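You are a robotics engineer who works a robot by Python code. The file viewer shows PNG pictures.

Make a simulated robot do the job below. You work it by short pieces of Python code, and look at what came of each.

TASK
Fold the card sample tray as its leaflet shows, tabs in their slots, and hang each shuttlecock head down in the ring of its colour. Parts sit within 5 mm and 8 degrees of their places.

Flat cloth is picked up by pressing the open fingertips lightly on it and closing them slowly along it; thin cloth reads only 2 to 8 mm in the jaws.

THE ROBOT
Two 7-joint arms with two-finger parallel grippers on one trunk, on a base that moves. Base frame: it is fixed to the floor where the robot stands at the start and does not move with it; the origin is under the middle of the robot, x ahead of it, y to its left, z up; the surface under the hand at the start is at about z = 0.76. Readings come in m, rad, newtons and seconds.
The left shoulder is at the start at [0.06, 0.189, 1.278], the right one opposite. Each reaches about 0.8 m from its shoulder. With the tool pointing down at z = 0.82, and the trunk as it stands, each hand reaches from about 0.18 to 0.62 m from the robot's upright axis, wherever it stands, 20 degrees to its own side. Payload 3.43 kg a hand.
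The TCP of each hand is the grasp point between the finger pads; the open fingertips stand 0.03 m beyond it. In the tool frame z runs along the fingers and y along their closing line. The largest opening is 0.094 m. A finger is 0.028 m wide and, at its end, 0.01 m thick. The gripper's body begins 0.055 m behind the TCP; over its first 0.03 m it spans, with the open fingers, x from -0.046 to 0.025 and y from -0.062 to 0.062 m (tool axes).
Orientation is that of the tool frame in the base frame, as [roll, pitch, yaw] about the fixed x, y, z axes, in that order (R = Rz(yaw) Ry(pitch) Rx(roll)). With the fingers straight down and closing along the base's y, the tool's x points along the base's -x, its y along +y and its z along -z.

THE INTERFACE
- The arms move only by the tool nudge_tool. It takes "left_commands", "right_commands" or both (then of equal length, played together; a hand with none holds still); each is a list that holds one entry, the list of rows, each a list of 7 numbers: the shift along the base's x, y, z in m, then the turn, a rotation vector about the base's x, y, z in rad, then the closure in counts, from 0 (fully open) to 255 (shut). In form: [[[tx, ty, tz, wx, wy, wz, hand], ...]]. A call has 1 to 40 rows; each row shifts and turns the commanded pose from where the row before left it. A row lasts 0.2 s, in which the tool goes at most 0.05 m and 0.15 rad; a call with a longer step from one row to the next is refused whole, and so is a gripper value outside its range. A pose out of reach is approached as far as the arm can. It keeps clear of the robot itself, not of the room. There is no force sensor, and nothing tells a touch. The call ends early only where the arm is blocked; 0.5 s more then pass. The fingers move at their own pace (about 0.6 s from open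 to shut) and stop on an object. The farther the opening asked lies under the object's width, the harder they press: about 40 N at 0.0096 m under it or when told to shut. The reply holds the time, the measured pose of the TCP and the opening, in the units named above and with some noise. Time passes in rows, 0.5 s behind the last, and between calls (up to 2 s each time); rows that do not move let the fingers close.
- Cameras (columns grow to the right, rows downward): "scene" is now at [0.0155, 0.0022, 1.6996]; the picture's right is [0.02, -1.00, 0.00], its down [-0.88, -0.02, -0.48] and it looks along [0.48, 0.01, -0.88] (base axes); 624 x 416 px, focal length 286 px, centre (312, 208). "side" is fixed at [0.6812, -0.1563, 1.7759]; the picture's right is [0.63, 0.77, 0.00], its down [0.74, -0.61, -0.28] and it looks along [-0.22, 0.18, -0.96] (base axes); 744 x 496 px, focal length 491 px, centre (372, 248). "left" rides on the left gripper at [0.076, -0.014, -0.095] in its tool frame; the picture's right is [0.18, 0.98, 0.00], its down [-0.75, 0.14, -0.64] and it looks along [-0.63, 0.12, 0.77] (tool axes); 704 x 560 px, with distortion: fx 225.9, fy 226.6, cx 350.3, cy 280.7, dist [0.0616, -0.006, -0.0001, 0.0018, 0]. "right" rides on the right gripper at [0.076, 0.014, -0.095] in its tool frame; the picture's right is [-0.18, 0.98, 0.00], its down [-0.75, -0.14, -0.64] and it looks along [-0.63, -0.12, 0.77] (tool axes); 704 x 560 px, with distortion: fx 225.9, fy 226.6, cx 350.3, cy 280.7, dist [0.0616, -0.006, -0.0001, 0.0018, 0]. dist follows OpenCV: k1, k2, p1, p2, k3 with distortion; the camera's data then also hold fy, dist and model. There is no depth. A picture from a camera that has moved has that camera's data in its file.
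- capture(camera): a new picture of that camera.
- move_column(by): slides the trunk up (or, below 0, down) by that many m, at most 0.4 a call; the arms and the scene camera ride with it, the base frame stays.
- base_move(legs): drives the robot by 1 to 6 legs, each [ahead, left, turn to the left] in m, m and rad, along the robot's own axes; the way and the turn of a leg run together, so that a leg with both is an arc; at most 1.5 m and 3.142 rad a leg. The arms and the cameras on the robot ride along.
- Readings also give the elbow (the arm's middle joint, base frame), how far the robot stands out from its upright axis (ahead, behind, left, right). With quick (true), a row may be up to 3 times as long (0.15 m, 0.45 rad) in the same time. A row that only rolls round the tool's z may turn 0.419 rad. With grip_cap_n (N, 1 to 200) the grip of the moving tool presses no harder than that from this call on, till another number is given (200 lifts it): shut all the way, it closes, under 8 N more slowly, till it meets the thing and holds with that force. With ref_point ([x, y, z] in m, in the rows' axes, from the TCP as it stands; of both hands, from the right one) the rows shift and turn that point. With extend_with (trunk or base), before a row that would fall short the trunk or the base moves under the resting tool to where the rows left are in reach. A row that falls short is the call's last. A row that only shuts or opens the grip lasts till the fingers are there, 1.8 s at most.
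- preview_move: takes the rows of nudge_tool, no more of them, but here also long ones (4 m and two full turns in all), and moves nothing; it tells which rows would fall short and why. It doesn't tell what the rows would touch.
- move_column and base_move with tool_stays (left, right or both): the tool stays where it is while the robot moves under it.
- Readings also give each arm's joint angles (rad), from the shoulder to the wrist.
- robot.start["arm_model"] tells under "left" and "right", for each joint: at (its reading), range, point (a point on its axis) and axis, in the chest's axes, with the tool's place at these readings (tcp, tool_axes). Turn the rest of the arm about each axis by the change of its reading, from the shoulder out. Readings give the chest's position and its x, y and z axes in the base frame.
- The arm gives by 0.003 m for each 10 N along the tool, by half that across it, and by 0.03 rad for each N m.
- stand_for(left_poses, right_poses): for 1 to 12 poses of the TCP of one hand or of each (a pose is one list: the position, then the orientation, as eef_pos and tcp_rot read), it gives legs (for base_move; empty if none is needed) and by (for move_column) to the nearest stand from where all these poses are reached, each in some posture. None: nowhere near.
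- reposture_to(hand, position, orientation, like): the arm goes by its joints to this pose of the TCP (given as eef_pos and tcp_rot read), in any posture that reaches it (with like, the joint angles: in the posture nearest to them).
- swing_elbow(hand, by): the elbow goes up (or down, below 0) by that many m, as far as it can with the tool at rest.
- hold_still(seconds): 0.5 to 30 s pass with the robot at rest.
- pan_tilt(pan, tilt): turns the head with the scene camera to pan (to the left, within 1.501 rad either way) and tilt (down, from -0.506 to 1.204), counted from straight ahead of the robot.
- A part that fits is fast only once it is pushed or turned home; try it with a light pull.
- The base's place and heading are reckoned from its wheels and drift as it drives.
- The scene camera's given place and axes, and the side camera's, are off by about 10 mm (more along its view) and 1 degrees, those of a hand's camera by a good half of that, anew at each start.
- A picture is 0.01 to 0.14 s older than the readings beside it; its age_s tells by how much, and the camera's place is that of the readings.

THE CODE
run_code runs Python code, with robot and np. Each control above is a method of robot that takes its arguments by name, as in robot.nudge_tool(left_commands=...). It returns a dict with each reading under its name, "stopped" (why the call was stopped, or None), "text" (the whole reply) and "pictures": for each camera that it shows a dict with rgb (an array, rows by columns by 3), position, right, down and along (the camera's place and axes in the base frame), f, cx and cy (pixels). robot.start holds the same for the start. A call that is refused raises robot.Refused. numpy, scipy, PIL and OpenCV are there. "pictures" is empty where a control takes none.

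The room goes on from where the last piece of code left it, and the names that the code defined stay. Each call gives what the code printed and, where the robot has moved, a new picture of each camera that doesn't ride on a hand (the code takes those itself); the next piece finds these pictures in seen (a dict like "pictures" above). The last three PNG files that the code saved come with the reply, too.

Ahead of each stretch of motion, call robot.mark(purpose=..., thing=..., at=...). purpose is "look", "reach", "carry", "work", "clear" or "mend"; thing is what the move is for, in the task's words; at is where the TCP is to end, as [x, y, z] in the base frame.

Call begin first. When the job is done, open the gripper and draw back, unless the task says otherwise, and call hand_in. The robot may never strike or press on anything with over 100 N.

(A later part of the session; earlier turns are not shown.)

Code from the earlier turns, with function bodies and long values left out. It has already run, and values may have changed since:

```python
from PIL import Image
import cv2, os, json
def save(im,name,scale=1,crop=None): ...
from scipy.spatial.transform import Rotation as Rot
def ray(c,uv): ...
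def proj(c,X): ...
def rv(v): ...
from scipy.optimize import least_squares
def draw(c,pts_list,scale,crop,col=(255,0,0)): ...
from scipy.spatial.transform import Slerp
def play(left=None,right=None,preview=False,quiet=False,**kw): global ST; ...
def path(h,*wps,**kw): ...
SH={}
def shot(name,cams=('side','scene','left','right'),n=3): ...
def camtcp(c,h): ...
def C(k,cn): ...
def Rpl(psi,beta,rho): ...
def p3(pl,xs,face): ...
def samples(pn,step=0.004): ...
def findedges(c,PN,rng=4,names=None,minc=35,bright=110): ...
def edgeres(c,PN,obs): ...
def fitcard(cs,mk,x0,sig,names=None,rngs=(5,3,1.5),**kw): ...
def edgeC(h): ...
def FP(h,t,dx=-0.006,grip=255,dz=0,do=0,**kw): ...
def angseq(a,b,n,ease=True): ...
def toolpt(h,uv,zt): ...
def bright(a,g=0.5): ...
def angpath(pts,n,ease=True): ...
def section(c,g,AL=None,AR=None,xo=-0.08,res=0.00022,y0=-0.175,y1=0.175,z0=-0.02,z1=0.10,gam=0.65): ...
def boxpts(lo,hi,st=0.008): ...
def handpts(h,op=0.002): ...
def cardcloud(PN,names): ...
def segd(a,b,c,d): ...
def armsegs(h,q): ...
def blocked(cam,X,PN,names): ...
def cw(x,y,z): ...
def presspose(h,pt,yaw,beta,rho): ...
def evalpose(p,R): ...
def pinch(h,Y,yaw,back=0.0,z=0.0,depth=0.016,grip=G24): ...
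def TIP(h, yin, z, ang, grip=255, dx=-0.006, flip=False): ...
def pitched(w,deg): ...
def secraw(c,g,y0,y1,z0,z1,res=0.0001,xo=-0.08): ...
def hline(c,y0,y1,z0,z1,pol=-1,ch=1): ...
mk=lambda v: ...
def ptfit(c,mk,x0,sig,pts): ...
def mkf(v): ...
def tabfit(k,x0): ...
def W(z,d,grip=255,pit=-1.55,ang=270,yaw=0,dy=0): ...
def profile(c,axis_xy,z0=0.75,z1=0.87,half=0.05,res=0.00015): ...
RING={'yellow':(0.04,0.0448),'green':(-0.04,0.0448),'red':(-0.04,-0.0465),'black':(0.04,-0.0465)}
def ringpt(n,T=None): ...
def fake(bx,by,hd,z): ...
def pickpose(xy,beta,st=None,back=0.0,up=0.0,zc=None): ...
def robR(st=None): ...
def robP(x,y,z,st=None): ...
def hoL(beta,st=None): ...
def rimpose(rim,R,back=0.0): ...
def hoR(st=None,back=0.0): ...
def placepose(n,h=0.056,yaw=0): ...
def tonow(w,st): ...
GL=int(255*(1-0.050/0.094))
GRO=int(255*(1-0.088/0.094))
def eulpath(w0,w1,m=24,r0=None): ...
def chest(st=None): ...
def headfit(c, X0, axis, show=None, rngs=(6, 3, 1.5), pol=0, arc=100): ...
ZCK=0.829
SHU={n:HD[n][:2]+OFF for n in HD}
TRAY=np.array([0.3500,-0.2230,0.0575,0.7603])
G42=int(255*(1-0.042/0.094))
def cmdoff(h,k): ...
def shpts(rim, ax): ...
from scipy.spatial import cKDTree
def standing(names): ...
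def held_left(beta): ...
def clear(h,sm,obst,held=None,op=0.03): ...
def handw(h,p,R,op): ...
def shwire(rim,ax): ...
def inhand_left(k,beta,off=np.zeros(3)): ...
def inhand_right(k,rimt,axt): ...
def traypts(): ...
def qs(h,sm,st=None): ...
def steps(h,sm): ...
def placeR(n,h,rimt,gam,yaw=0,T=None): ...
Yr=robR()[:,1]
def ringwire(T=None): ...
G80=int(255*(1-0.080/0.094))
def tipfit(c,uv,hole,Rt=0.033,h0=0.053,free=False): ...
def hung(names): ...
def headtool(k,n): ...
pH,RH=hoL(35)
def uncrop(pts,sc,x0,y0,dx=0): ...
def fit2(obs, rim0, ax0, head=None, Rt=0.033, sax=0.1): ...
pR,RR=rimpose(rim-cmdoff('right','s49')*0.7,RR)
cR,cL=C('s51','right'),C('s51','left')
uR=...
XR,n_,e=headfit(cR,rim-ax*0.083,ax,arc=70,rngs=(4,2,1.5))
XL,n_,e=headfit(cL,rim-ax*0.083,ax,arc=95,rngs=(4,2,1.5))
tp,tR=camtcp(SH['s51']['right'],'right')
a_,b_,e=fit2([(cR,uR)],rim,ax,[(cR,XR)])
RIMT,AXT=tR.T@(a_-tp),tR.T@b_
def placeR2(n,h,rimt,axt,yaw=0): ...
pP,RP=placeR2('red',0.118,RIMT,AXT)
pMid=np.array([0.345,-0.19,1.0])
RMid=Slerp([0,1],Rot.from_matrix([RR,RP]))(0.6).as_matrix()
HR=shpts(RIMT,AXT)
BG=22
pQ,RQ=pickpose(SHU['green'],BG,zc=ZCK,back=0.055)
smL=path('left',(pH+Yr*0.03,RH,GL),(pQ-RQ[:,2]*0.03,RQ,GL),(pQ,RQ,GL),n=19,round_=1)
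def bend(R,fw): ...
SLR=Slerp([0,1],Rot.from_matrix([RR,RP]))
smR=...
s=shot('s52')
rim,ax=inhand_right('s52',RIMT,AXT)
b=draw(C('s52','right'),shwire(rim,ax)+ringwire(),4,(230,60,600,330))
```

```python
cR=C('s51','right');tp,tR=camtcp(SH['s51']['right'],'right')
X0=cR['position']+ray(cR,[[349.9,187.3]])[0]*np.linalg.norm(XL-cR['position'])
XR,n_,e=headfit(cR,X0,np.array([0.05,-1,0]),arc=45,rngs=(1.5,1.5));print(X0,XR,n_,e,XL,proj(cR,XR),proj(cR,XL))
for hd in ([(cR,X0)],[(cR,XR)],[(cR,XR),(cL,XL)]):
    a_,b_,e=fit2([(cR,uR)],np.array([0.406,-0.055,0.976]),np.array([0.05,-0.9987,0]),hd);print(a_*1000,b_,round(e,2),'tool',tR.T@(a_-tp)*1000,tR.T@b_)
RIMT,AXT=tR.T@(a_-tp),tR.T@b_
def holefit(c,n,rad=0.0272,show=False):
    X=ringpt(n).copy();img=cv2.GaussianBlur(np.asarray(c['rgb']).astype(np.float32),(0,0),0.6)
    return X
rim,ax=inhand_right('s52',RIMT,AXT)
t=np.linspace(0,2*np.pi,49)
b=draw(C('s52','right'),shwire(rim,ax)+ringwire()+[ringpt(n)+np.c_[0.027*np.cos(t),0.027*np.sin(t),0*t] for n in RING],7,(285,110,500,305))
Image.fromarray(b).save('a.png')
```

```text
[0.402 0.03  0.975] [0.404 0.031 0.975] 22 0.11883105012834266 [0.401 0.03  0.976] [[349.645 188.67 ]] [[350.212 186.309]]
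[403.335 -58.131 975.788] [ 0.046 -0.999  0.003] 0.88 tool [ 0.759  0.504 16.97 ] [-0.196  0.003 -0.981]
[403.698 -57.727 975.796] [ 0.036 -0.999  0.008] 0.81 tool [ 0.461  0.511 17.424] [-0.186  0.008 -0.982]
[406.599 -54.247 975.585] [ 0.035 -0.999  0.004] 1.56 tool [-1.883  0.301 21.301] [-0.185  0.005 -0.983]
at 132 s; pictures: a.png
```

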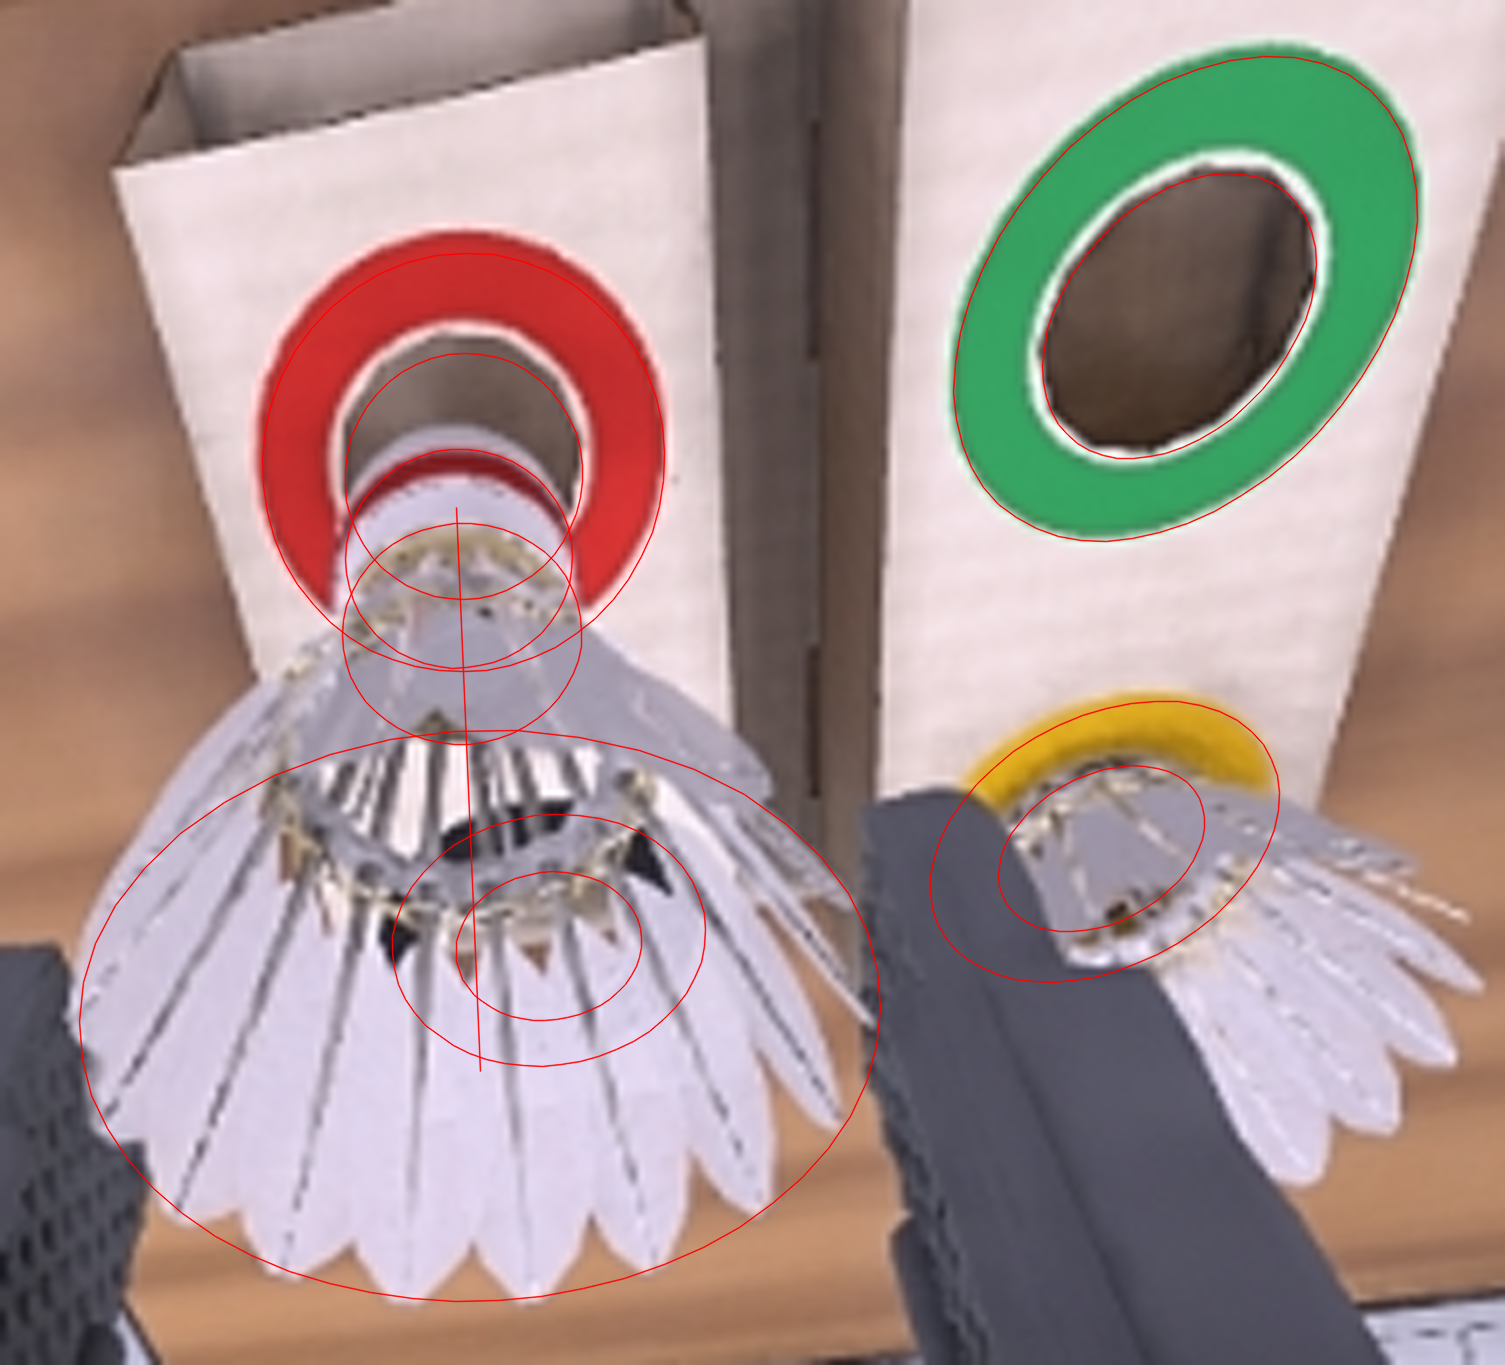

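```python
def ringfit(c,n,arc=(0,360),rad=0.0275,freez=False):
    X=ringpt(n).copy();img=cv2.GaussianBlur(np.asarray(c['rgb']).astype(np.float32),(0,0),0.6)
    for rg in (5,2.5):
        pts=[]
        for th in np.radians(np.linspace(*arc,60)):
            e=np.array([np.cos(th),np.sin(th),0]);uv=proj(c,X+rad*e)[0];u2=proj(c,X+rad*1.05*e)[0];nn=(u2-uv)/np.linalg.norm(u2-uv)
            r_=np.arange(-rg-1,rg+1.01,0.25);pp=(uv+r_[:,None]*nn).astype(np.float32);pr=cv2.remap(img,pp[None,:,0],pp[None,:,1],cv2.INTER_LINEAR)[0]
            g=np.linalg.norm(pr[6:]-pr[:-6],axis=1);k=g.argmax()
            if g[k]>45 and 0<k<len(g)-1: pts.append(uv+nn*r_[k+3])
        d=ray(c,pts);W=c['position']+d*((X[2]-c['position'][2])/d[:,2])[:,None]
        z=least_squares(lambda v:np.linalg.norm(W[:,:2]-v[:2],axis=1)-v[2],[X[0],X[1],rad],loss='cauchy',f_scale=0.0003,x_scale=0.001);X[:2]=z.x[:2]
    return X,z.x[2],len(pts),np.median(abs(z.fun))*1000
c=C('s52','right')
for n,arc in [('red',(60,300)),('green',(0,360)),('yellow',(120,240))]:
    X,rr,k,e=ringfit(c,n,arc);print(n,(X-ringpt(n))*1000,rr*1000,k,e)
c4=C('s44','right')
for n,arc in [('yellow',(60,300)),('black',(0,360))]:
    X,rr,k,e=ringfit(c4,n,arc);print('s44',n,(X-ringpt(n))*1000,rr*1000,k,e)
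RIMT=np.array([0.0003,0.0005,0.0178]);hd=tR.T@(X0-tp);AXT=(RIMT-hd)/np.linalg.norm(RIMT-hd);print(hd*1000,AXT,np.linalg.norm(RIMT-hd))
```

```text
red [-2.124 -0.142  0.   ] 27.203058451484424 60 0.07972766253710323
green [-0.87  -0.253  0.   ] 27.27321338197224 60 0.035042639550201746
yellow [-1.305 -1.583  0.   ] 27.20298464026102 59 0.09869574075101195
s44 yellow [-0.52   0.651  0.   ] 27.477466811587814 60 0.04273698826209177
s44 black [-0.481 -0.124  0.   ] 27.50294906395077 60 0.0309184385002461
[ 15.42    0.102 104.055] [-0.173  0.005 -0.985] 0.08757074571011922
at 132 s; pictures: none, as the robot has not moved
```

```python
RIMT=np.array([-0.001,0.0004,0.020]);AXT=np.array([-0.203,0.004,-0.979]);AXT/=np.linalg.norm(AXT)
def corrected(k,hole,h,rimt,axt,gain=1.0):
    tp,tR=camtcp(SH[k]['right'],'right');p,R,_=SH[k]['cmd']['right']
    u=tR@axt;dR=rv(np.cross(u,[0,0,1])*0.8);tR2=dR@tR
    tp2=hole+[0,0,h]-tR2@rimt+(tR2@axt-[0,0,1])*0.06*np.array([1,1,0])
    return tp2-(tp-p)*gain,dR@R
HOLE=ringfit(C('s52','right'),'red',(60,300))[0]
p1,R1=corrected('s52',HOLE,0.108,RIMT,AXT);p2,_=corrected('s52',HOLE,0.090,RIMT,AXT)
print(pP*1000,p1*1000,np.degrees(Rot.from_matrix(R1@RP.T).as_rotvec()))
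sm=path('right',(p1,R1,255),(p2,R1,255),n=5)
robot.mark(purpose='carry',thing='red shuttlecock',at=[float(x) for x in p2-[0,0,0.034]])
r=play(right=sm)
s=shot('s53',cams=('left','right'))
rim,ax=inhand_right('s53',RIMT,AXT);H2=ringfit(C('s53','right'),'red',(75,285))[0]
print((H2-ringpt('red'))*1000,(rim-H2)*1000,(rim-ax*0.083-H2)*1000,ax,cmdoff('right','s53')*1000)
b=draw(C('s53','right'),shwire(rim,ax),7,(285,130,425,305))
Image.fromarray(np.hstack([b,draw(C('s53','right'),[],7,(285,130,425,305))])).save('a.png')
```

```text
[ 309.236 -272.876  948.847] [ 307.67  -270.355  939.814] [-0.811 -3.582 -0.   ]
t 133.3 stopped None
left pos [329.4  70.3 909.8] err mm [-0.9 -0.8  2. ] rot err deg [ 0.  -0.1  0.1] open 0.0504 q [-0.422  0.468  0.627  2.26   0.009 -0.6    0.003]
right pos [ 306.9 -271.5  920.6] err mm [-0.8 -1.1 -1.2] rot err deg [0.1 0.1 0.1] open 0.0686 q [ 0.414 -0.187  1.272  1.92  -1.23  -0.091  0.803]
chest [0.0158, -0.0168, 1.1863] base [0.0119, -0.0163, 0.037]
[-1.821  0.066  0.   ] [-0.194 -0.197 91.171] [-1.692  0.119  8.185] [ 0.018 -0.004  1.   ] [-1.597 -2.362  0.119]
at 133 s; pictures: scene, side, a.png
```

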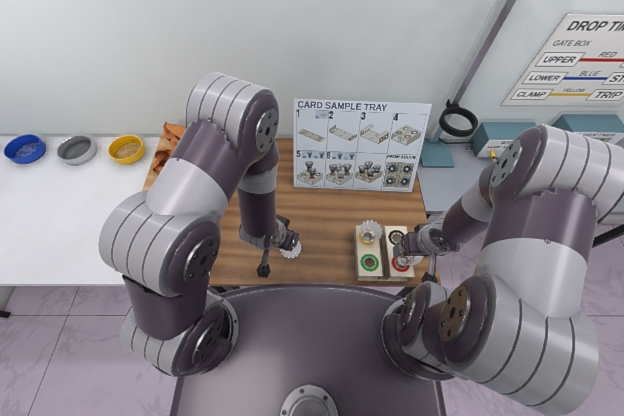

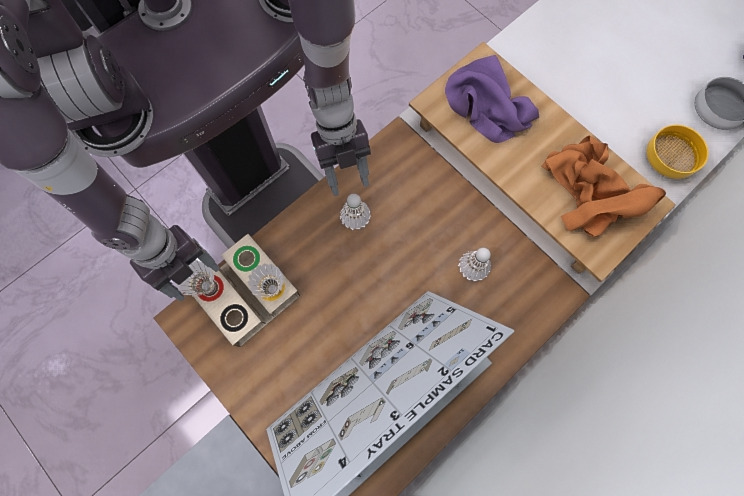

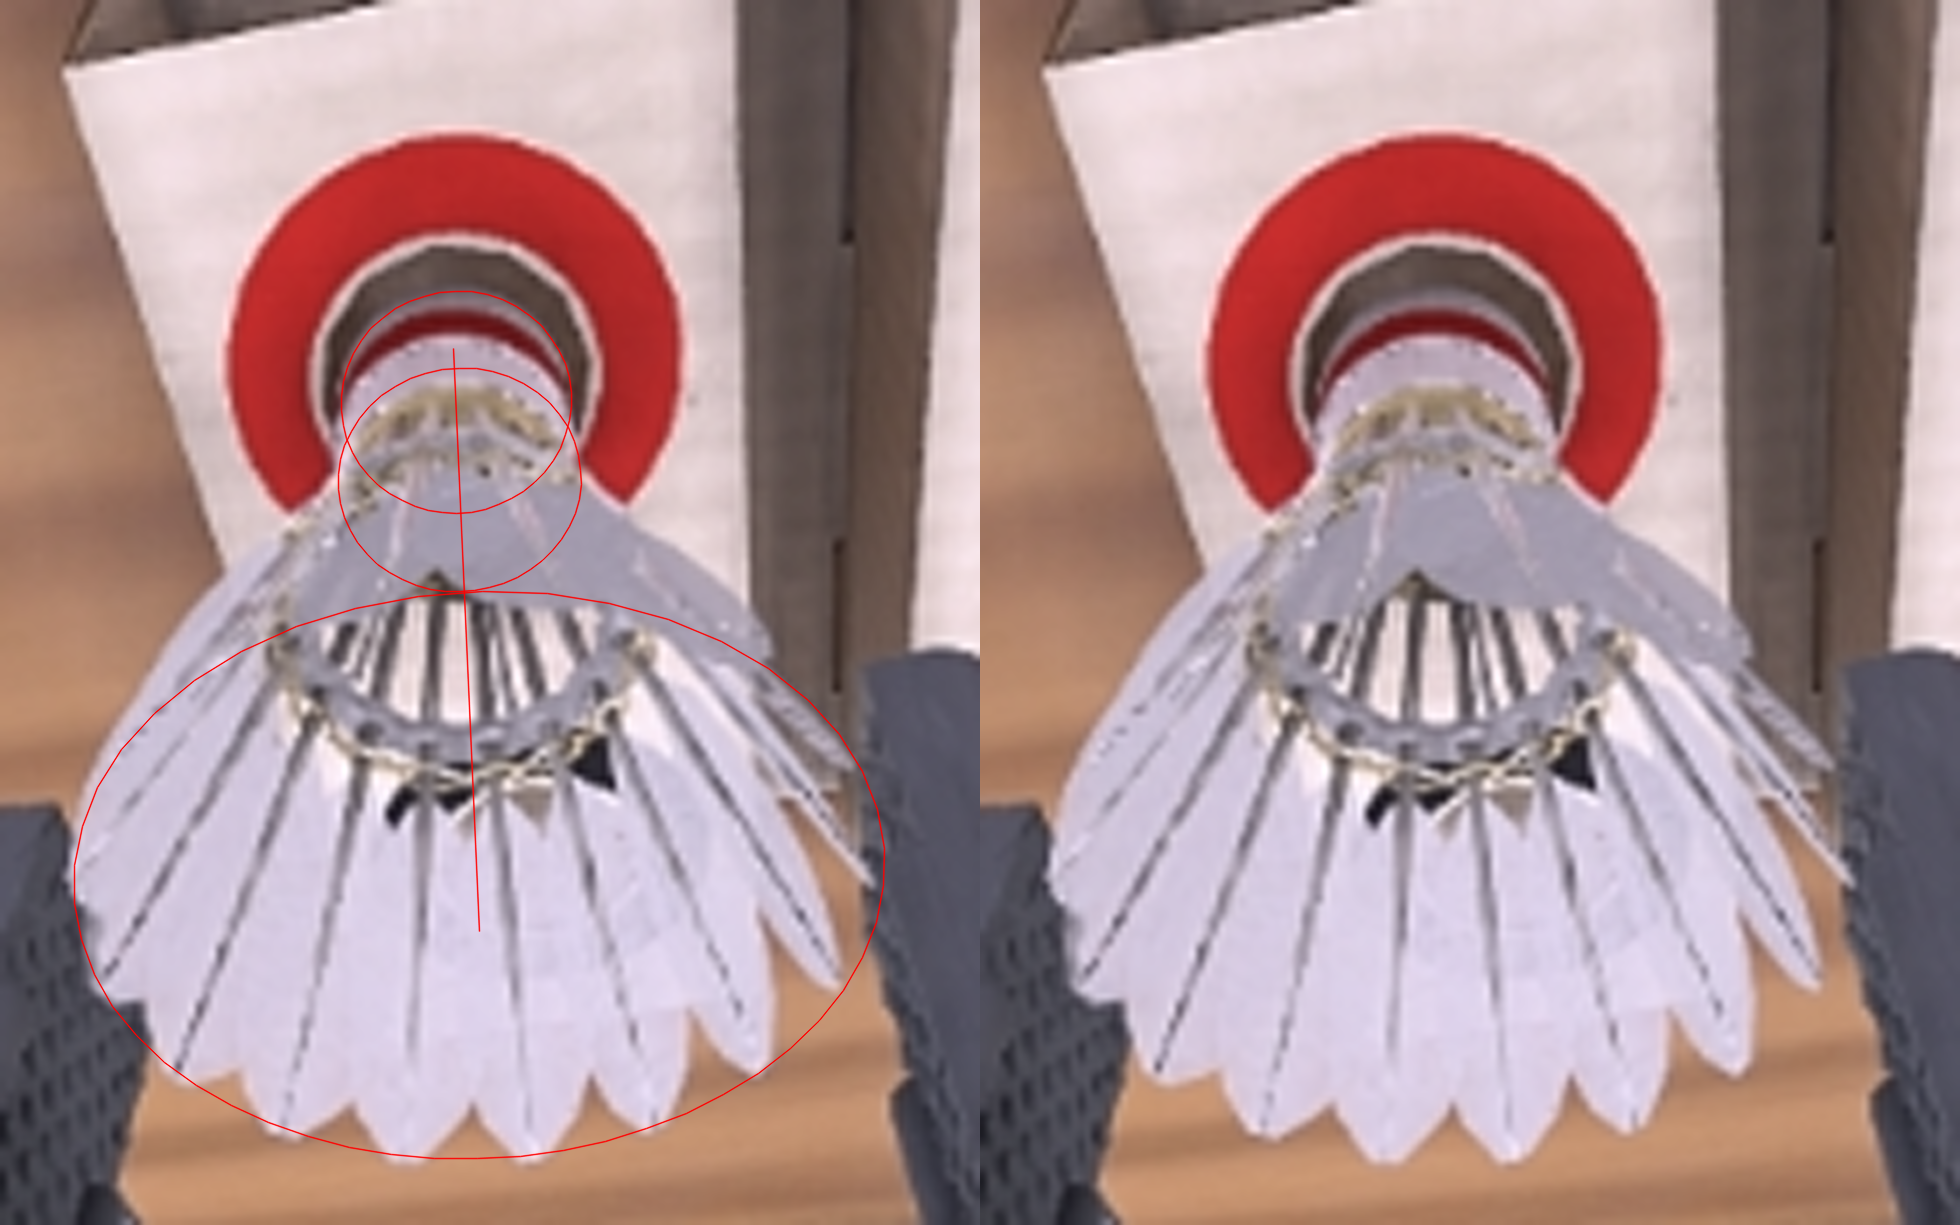

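```python
p3=p2+[0.0013,0,-0.035]
sm=path('right',(p2+[0.0012,0,-0.008],R1,255),(p3,R1,255),n=5)
r=play(right=sm)
s=shot('s54',cams=('left','right'))
rim,ax=inhand_right('s54',RIMT,AXT);H2=ringfit(C('s54','right'),'red',(100,260))[0]
print((H2-ringpt('red'))*1000,(rim-H2)*1000,(rim-ax*0.055-H2)*1000,ax,cmdoff('right','s54')*1000)
b=draw(C('s54','right'),shwire(rim,ax),7,(285,130,425,305))
Image.fromarray(np.hstack([b,draw(C('s54','right'),[],7,(285,130,425,305))])).save('a.png')
```

```text
t 134.6 stopped None
left pos [329.3  70.3 909.8] err mm [-1.  -0.8  2. ] rot err deg [ 0.  -0.1  0.1] open 0.0504 q [-0.422  0.468  0.627  2.26   0.009 -0.6    0.003]
right pos [ 307.9 -272.4  887.3] err mm [-1.1 -2.   0.5] rot err deg [0.2 0.2 0.1] open 0.0686 q [ 0.414 -0.202  1.497  1.716 -1.187 -0.093  0.761]
chest [0.0157, -0.0168, 1.1863] base [0.0119, -0.0163, 0.037]
[ 0.185 -0.751  0.   ] [-0.226  0.246 57.357] [-1.171  0.434  2.365] [ 0.017 -0.003  1.   ] [-0.94  -2.722  1.301]
at 135 s; pictures: scene, side, a.png
```

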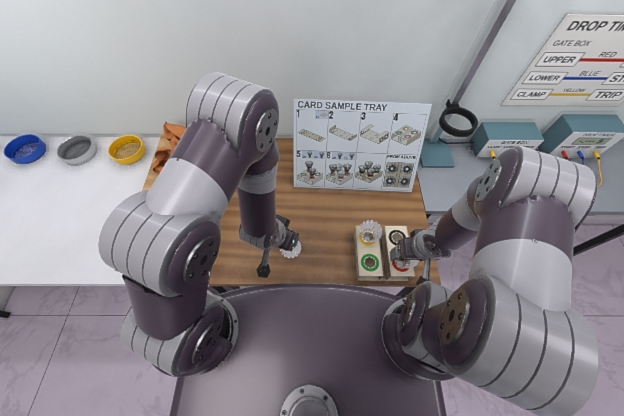

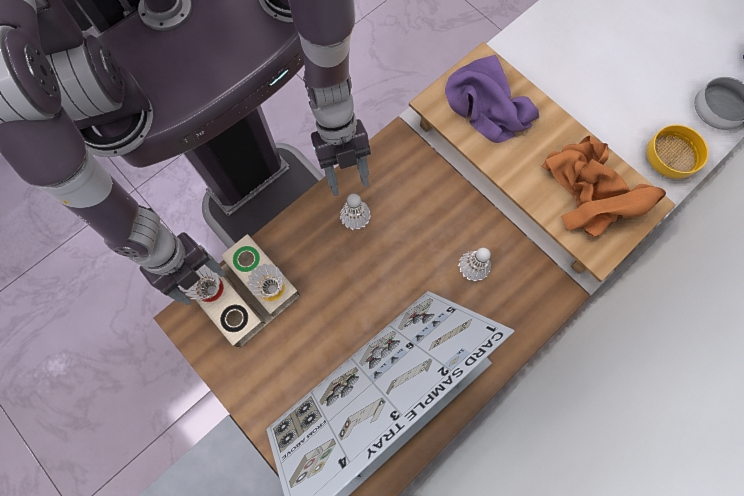

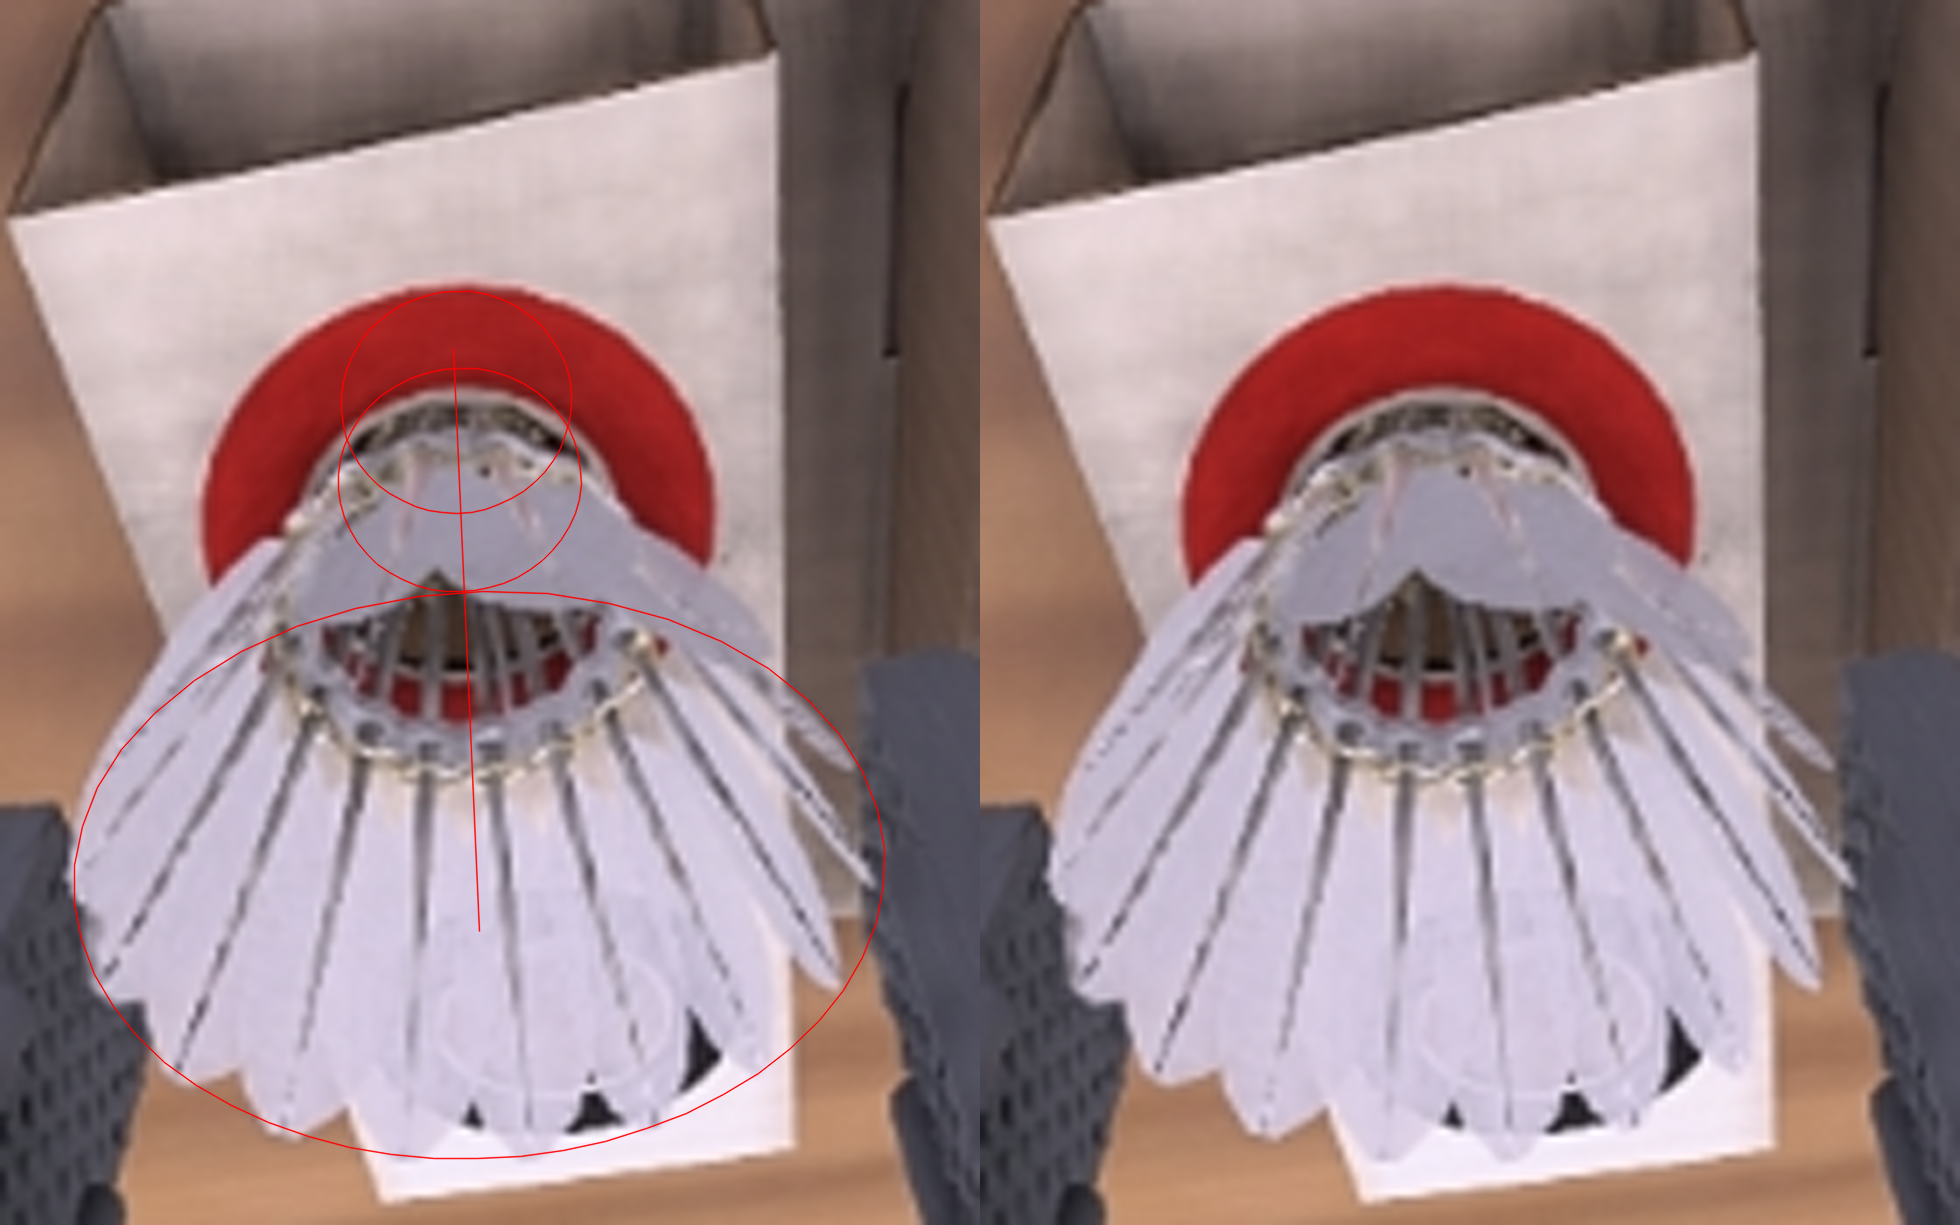

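```python
p4=p3+[0.0004,0,-0.0015]
robot.mark(purpose='clear',thing='red shuttlecock',at=[float(x) for x in p4])
r=play(right=[(p4,R1,255),(p4,R1,G80)])
s=shot('s55')
rim,ax=inhand_right('s55',RIMT,AXT);H2=ringfit(C('s55','right'),'red',(100,260))[0]
print((H2-ringpt('red'))*1000,(rim-H2)*1000)
Image.fromarray(draw(C('s55','right'),[],7,(280,150,560,310))).save('a.png');save(s['side']['rgb'],'b.png',7,(170,230,320,350))
XG=[headtool(k,'green') for k in ['s52','s53','s54','s55']]
```

```text
t 135.3 stopped None
left pos [329.4  70.3 909.7] err mm [-0.9 -0.8  1.9] rot err deg [ 0.  -0.1  0.1] open 0.0504 q [-0.422  0.468  0.627  2.26   0.009 -0.6    0.003]
right pos [ 308.1 -272.4  886.3] err mm [-1.3 -2.   1. ] rot err deg [0.3 0.2 0.1] open 0.0806 q [ 0.414 -0.195  1.499  1.709 -1.185 -0.093  0.759]
chest [0.0158, -0.0168, 1.1863] base [0.0119, -0.0163, 0.037]
[ 0.482 -0.535  0.   ] [ 1.181 -0.049 55.146]
s52 [355.707  62.506 846.798] 41 0.01 [360.404  61.147 842.3  ] tool [-0.645  1.673 67.681] [-3.466  2.104 73.681] off [ 0.461 -0.71   1.455]
s53 [355.534  62.608 846.831] 41 0.02 [360.259  61.243 842.3  ] tool [-0.468  1.63  67.586] [-3.303  2.062 73.627] off [ 0.48  -0.654  1.464]
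s54 [355.539  62.578 846.885] 41 0.0 [360.323  61.195 842.3  ] tool [-0.487  1.602 67.549] [-3.357  2.039 73.664] off [ 0.486 -0.653  1.475]
s55 [355.179  62.653 847.26 ] 41 0.02 [360.351  61.155 842.3  ] tool [-0.204  1.514 67.031] [-3.307  1.985 73.645] off [ 0.585 -0.659  1.476]
at 135 s; pictures: scene, side, a.png, b.png
```

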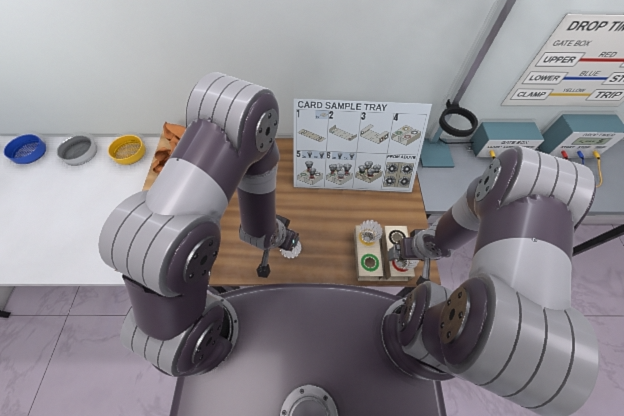

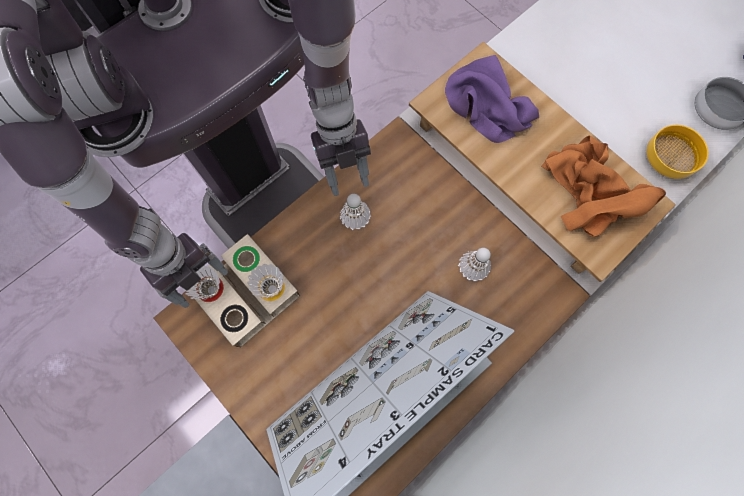

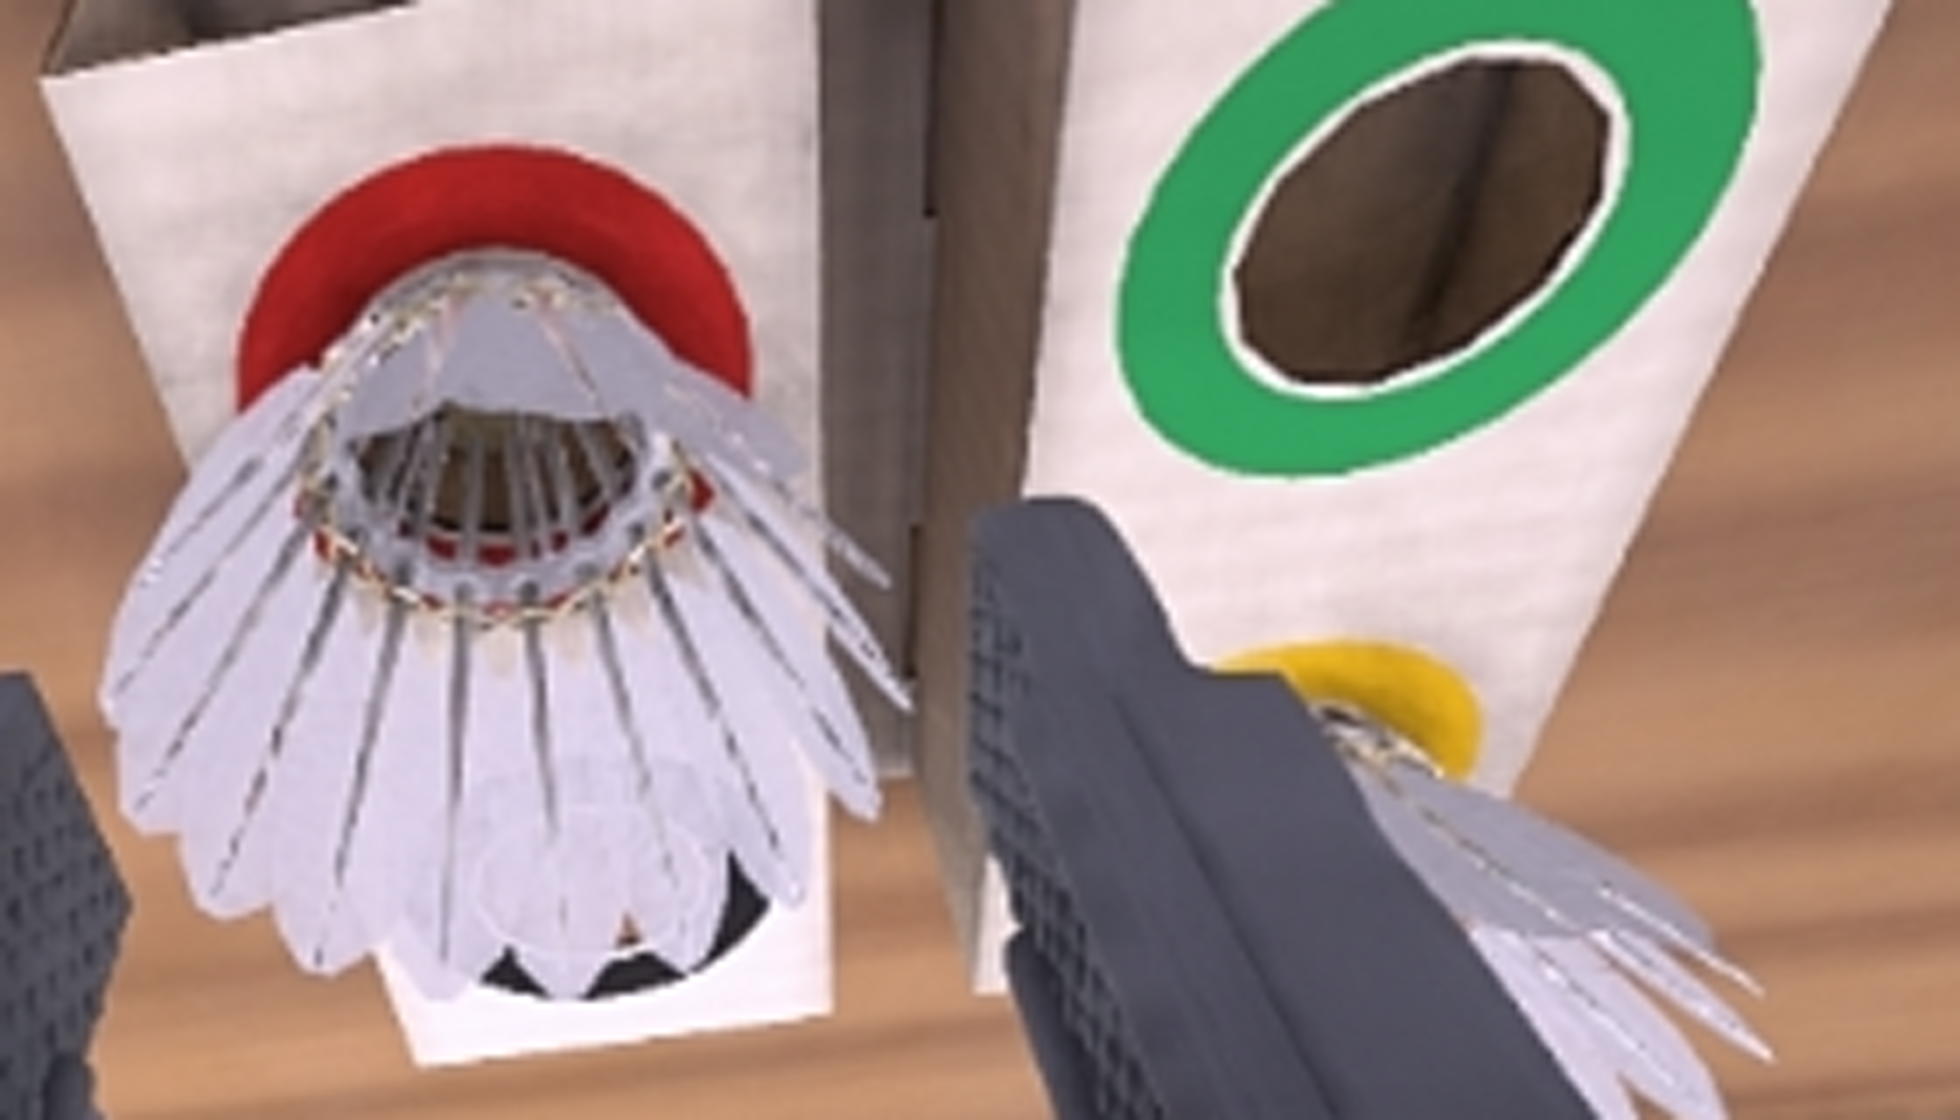

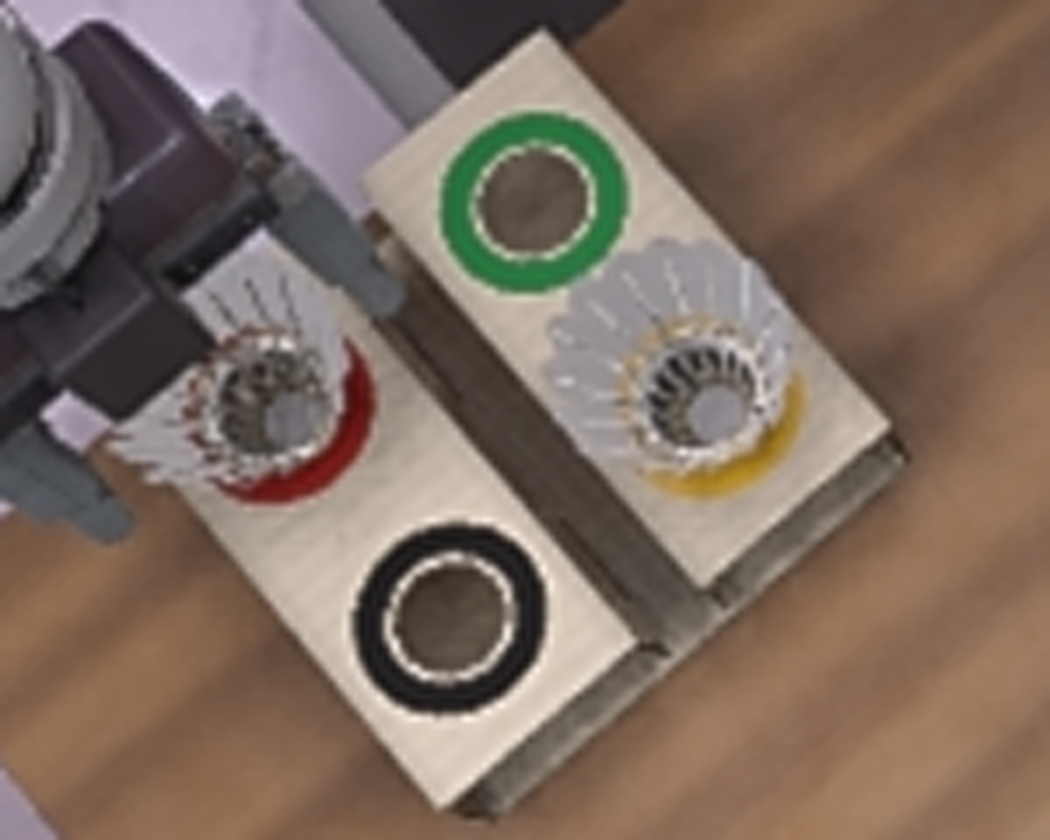

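```python
u=uncrop([(105,705),(130,820),(207,908),(318,975),(442,1000),(570,998),(690,975),(795,905),(875,818),(912,710),(888,583)],7,280,150)
print('red',tipfit(C('s55','right'),u,H2))
SHU['green']=np.array([0.3595,0.0614])
GAM=15
pw,Rw=hoR(back=0.05)
SLR=Slerp([0,1],Rot.from_matrix([R1,Rw]))
smR=path('right',(p4+[0,0,0.04],R1,G80),(np.array([0.335,-0.22,0.972]),SLR(0.35).as_matrix(),GRO),(pw,Rw,GRO),w=0.13,v=0.03,round_=1)
print(len(smR),steps('right',smR),clear('right',smR,np.vstack([hung(['yellow','red']),standing(['green'])]),op=0.084));print(qs('right',smR)[::2])
pK,RK=pickpose(SHU['green'],BG,zc=ZCK);pK=pK-np.array([0.0003,-0.0007,0.001])
smL=path('left',(pK+(pQ-pK)@RK[:,2]*0.6*RK[:,2],RK,(GL+G42)/2),(pK,RK,G42),n=6)
print(pK,np.degrees(Rot.from_matrix(RK@RQ.T).as_rotvec()))
print([round(cKDTree(handw('left',*smL[min(i,5)][:2],0.045)).query(handw('right',b[0],b[1],0.088))[0].min()*1000) for i,b in enumerate(smR)])
play(left=smL,right=smR,preview=True)
```

```text
red (array([-1.94 ,  0.14 , 54.997]), np.float64(2.0258870363311403), np.float64(0.7745166847737347), np.float64(0.033))
16 (np.float64(0.018), np.float64(0.123)) [ 7. 20. 31. 38. 46. 50. 51. 55. 50. 48. 49. 50. 49. 51. 51. 50.]
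[[ 0.4  -0.19  1.43  1.77 -1.19 -0.09  0.78]
 [ 0.43 -0.02  1.05  2.02 -1.3  -0.17  0.88]
 [ 0.51  0.24  0.66  2.19 -1.64 -0.39  1.16]
 [ 0.56  0.36  0.54  2.19 -1.83 -0.62  1.35]
 [ 0.56  0.5   0.53  2.1  -1.85 -0.85  1.4 ]
 [ 0.54  0.65  0.53  1.99 -1.83 -1.07  1.42]
 [ 0.48  0.81  0.54  1.87 -1.78 -1.3   1.43]
 [ 0.41  0.96  0.53  1.76 -1.72 -1.51  1.45]]
[0.349 0.066 0.856] [-0.     0.     0.206]
[227, 224, 216, 206, 195, 185, 175, 165, 156, 149, 144, 141, 138, 124, 115, 110]
PREVIEW 16 every row is in reach
at 135 s; pictures: scene, side
```

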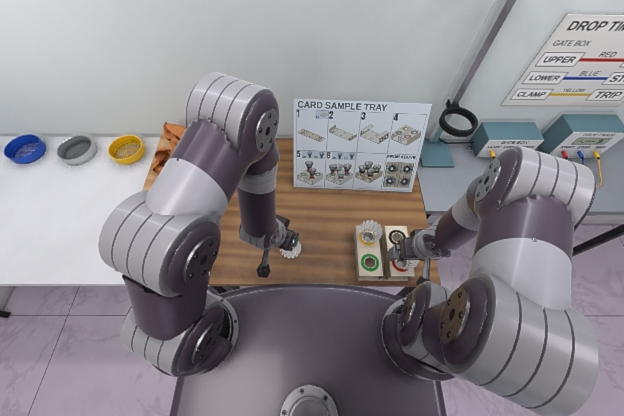

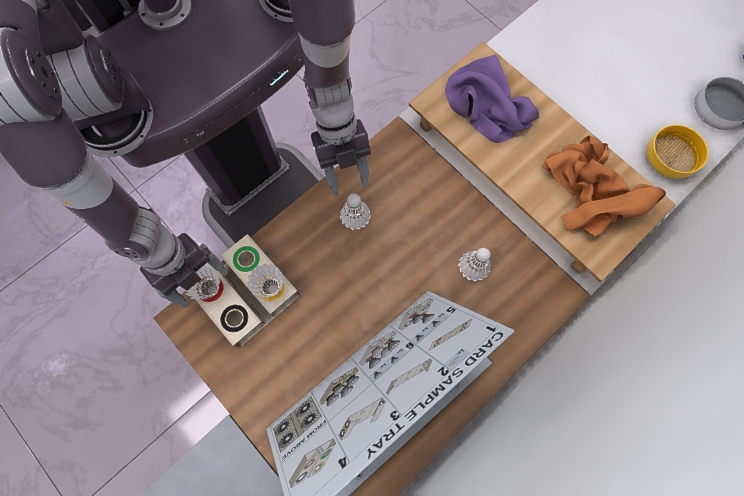

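```python
robot.mark(purpose='reach',thing='green shuttlecock',at=[float(x) for x in pK])
r=play(left=smL,right=smR)
s=shot('s56')
headtool('s56','green')
save(s['left']['rgb'],'a.png',3,(130,60,480,360));save(s['side']['rgb'],'b.png',7,(170,230,320,350))
```

```text
t 138.9 stopped None
left pos [349.1  64.2 857.4] err mm [ 0.4 -1.9  1.6] rot err deg [-0.  -0.2 -0.2] open 0.0427 q [-0.417  0.684  0.661  2.068  0.005 -0.661 -0.002]
right pos [ 403.2 -106.4  975.2] err mm [-2.  -1.5  0.2] rot err deg [0.1 0.1 0.1] open 0.0877 q [ 0.4    1.056  0.436  1.796 -1.71  -1.552  1.426]
chest [0.0172, -0.0169, 1.193] base [0.0119, -0.0163, 0.037]
s56 [356.617  62.429 844.152] 41 0.08 [359.511  61.597 842.3  ] tool [-2.435  0.179 14.563] [-4.509  0.448 17.414] off [ 0.589 -1.074  0.89 ]
at 139 s; pictures: scene, side, a.png, b.png
```

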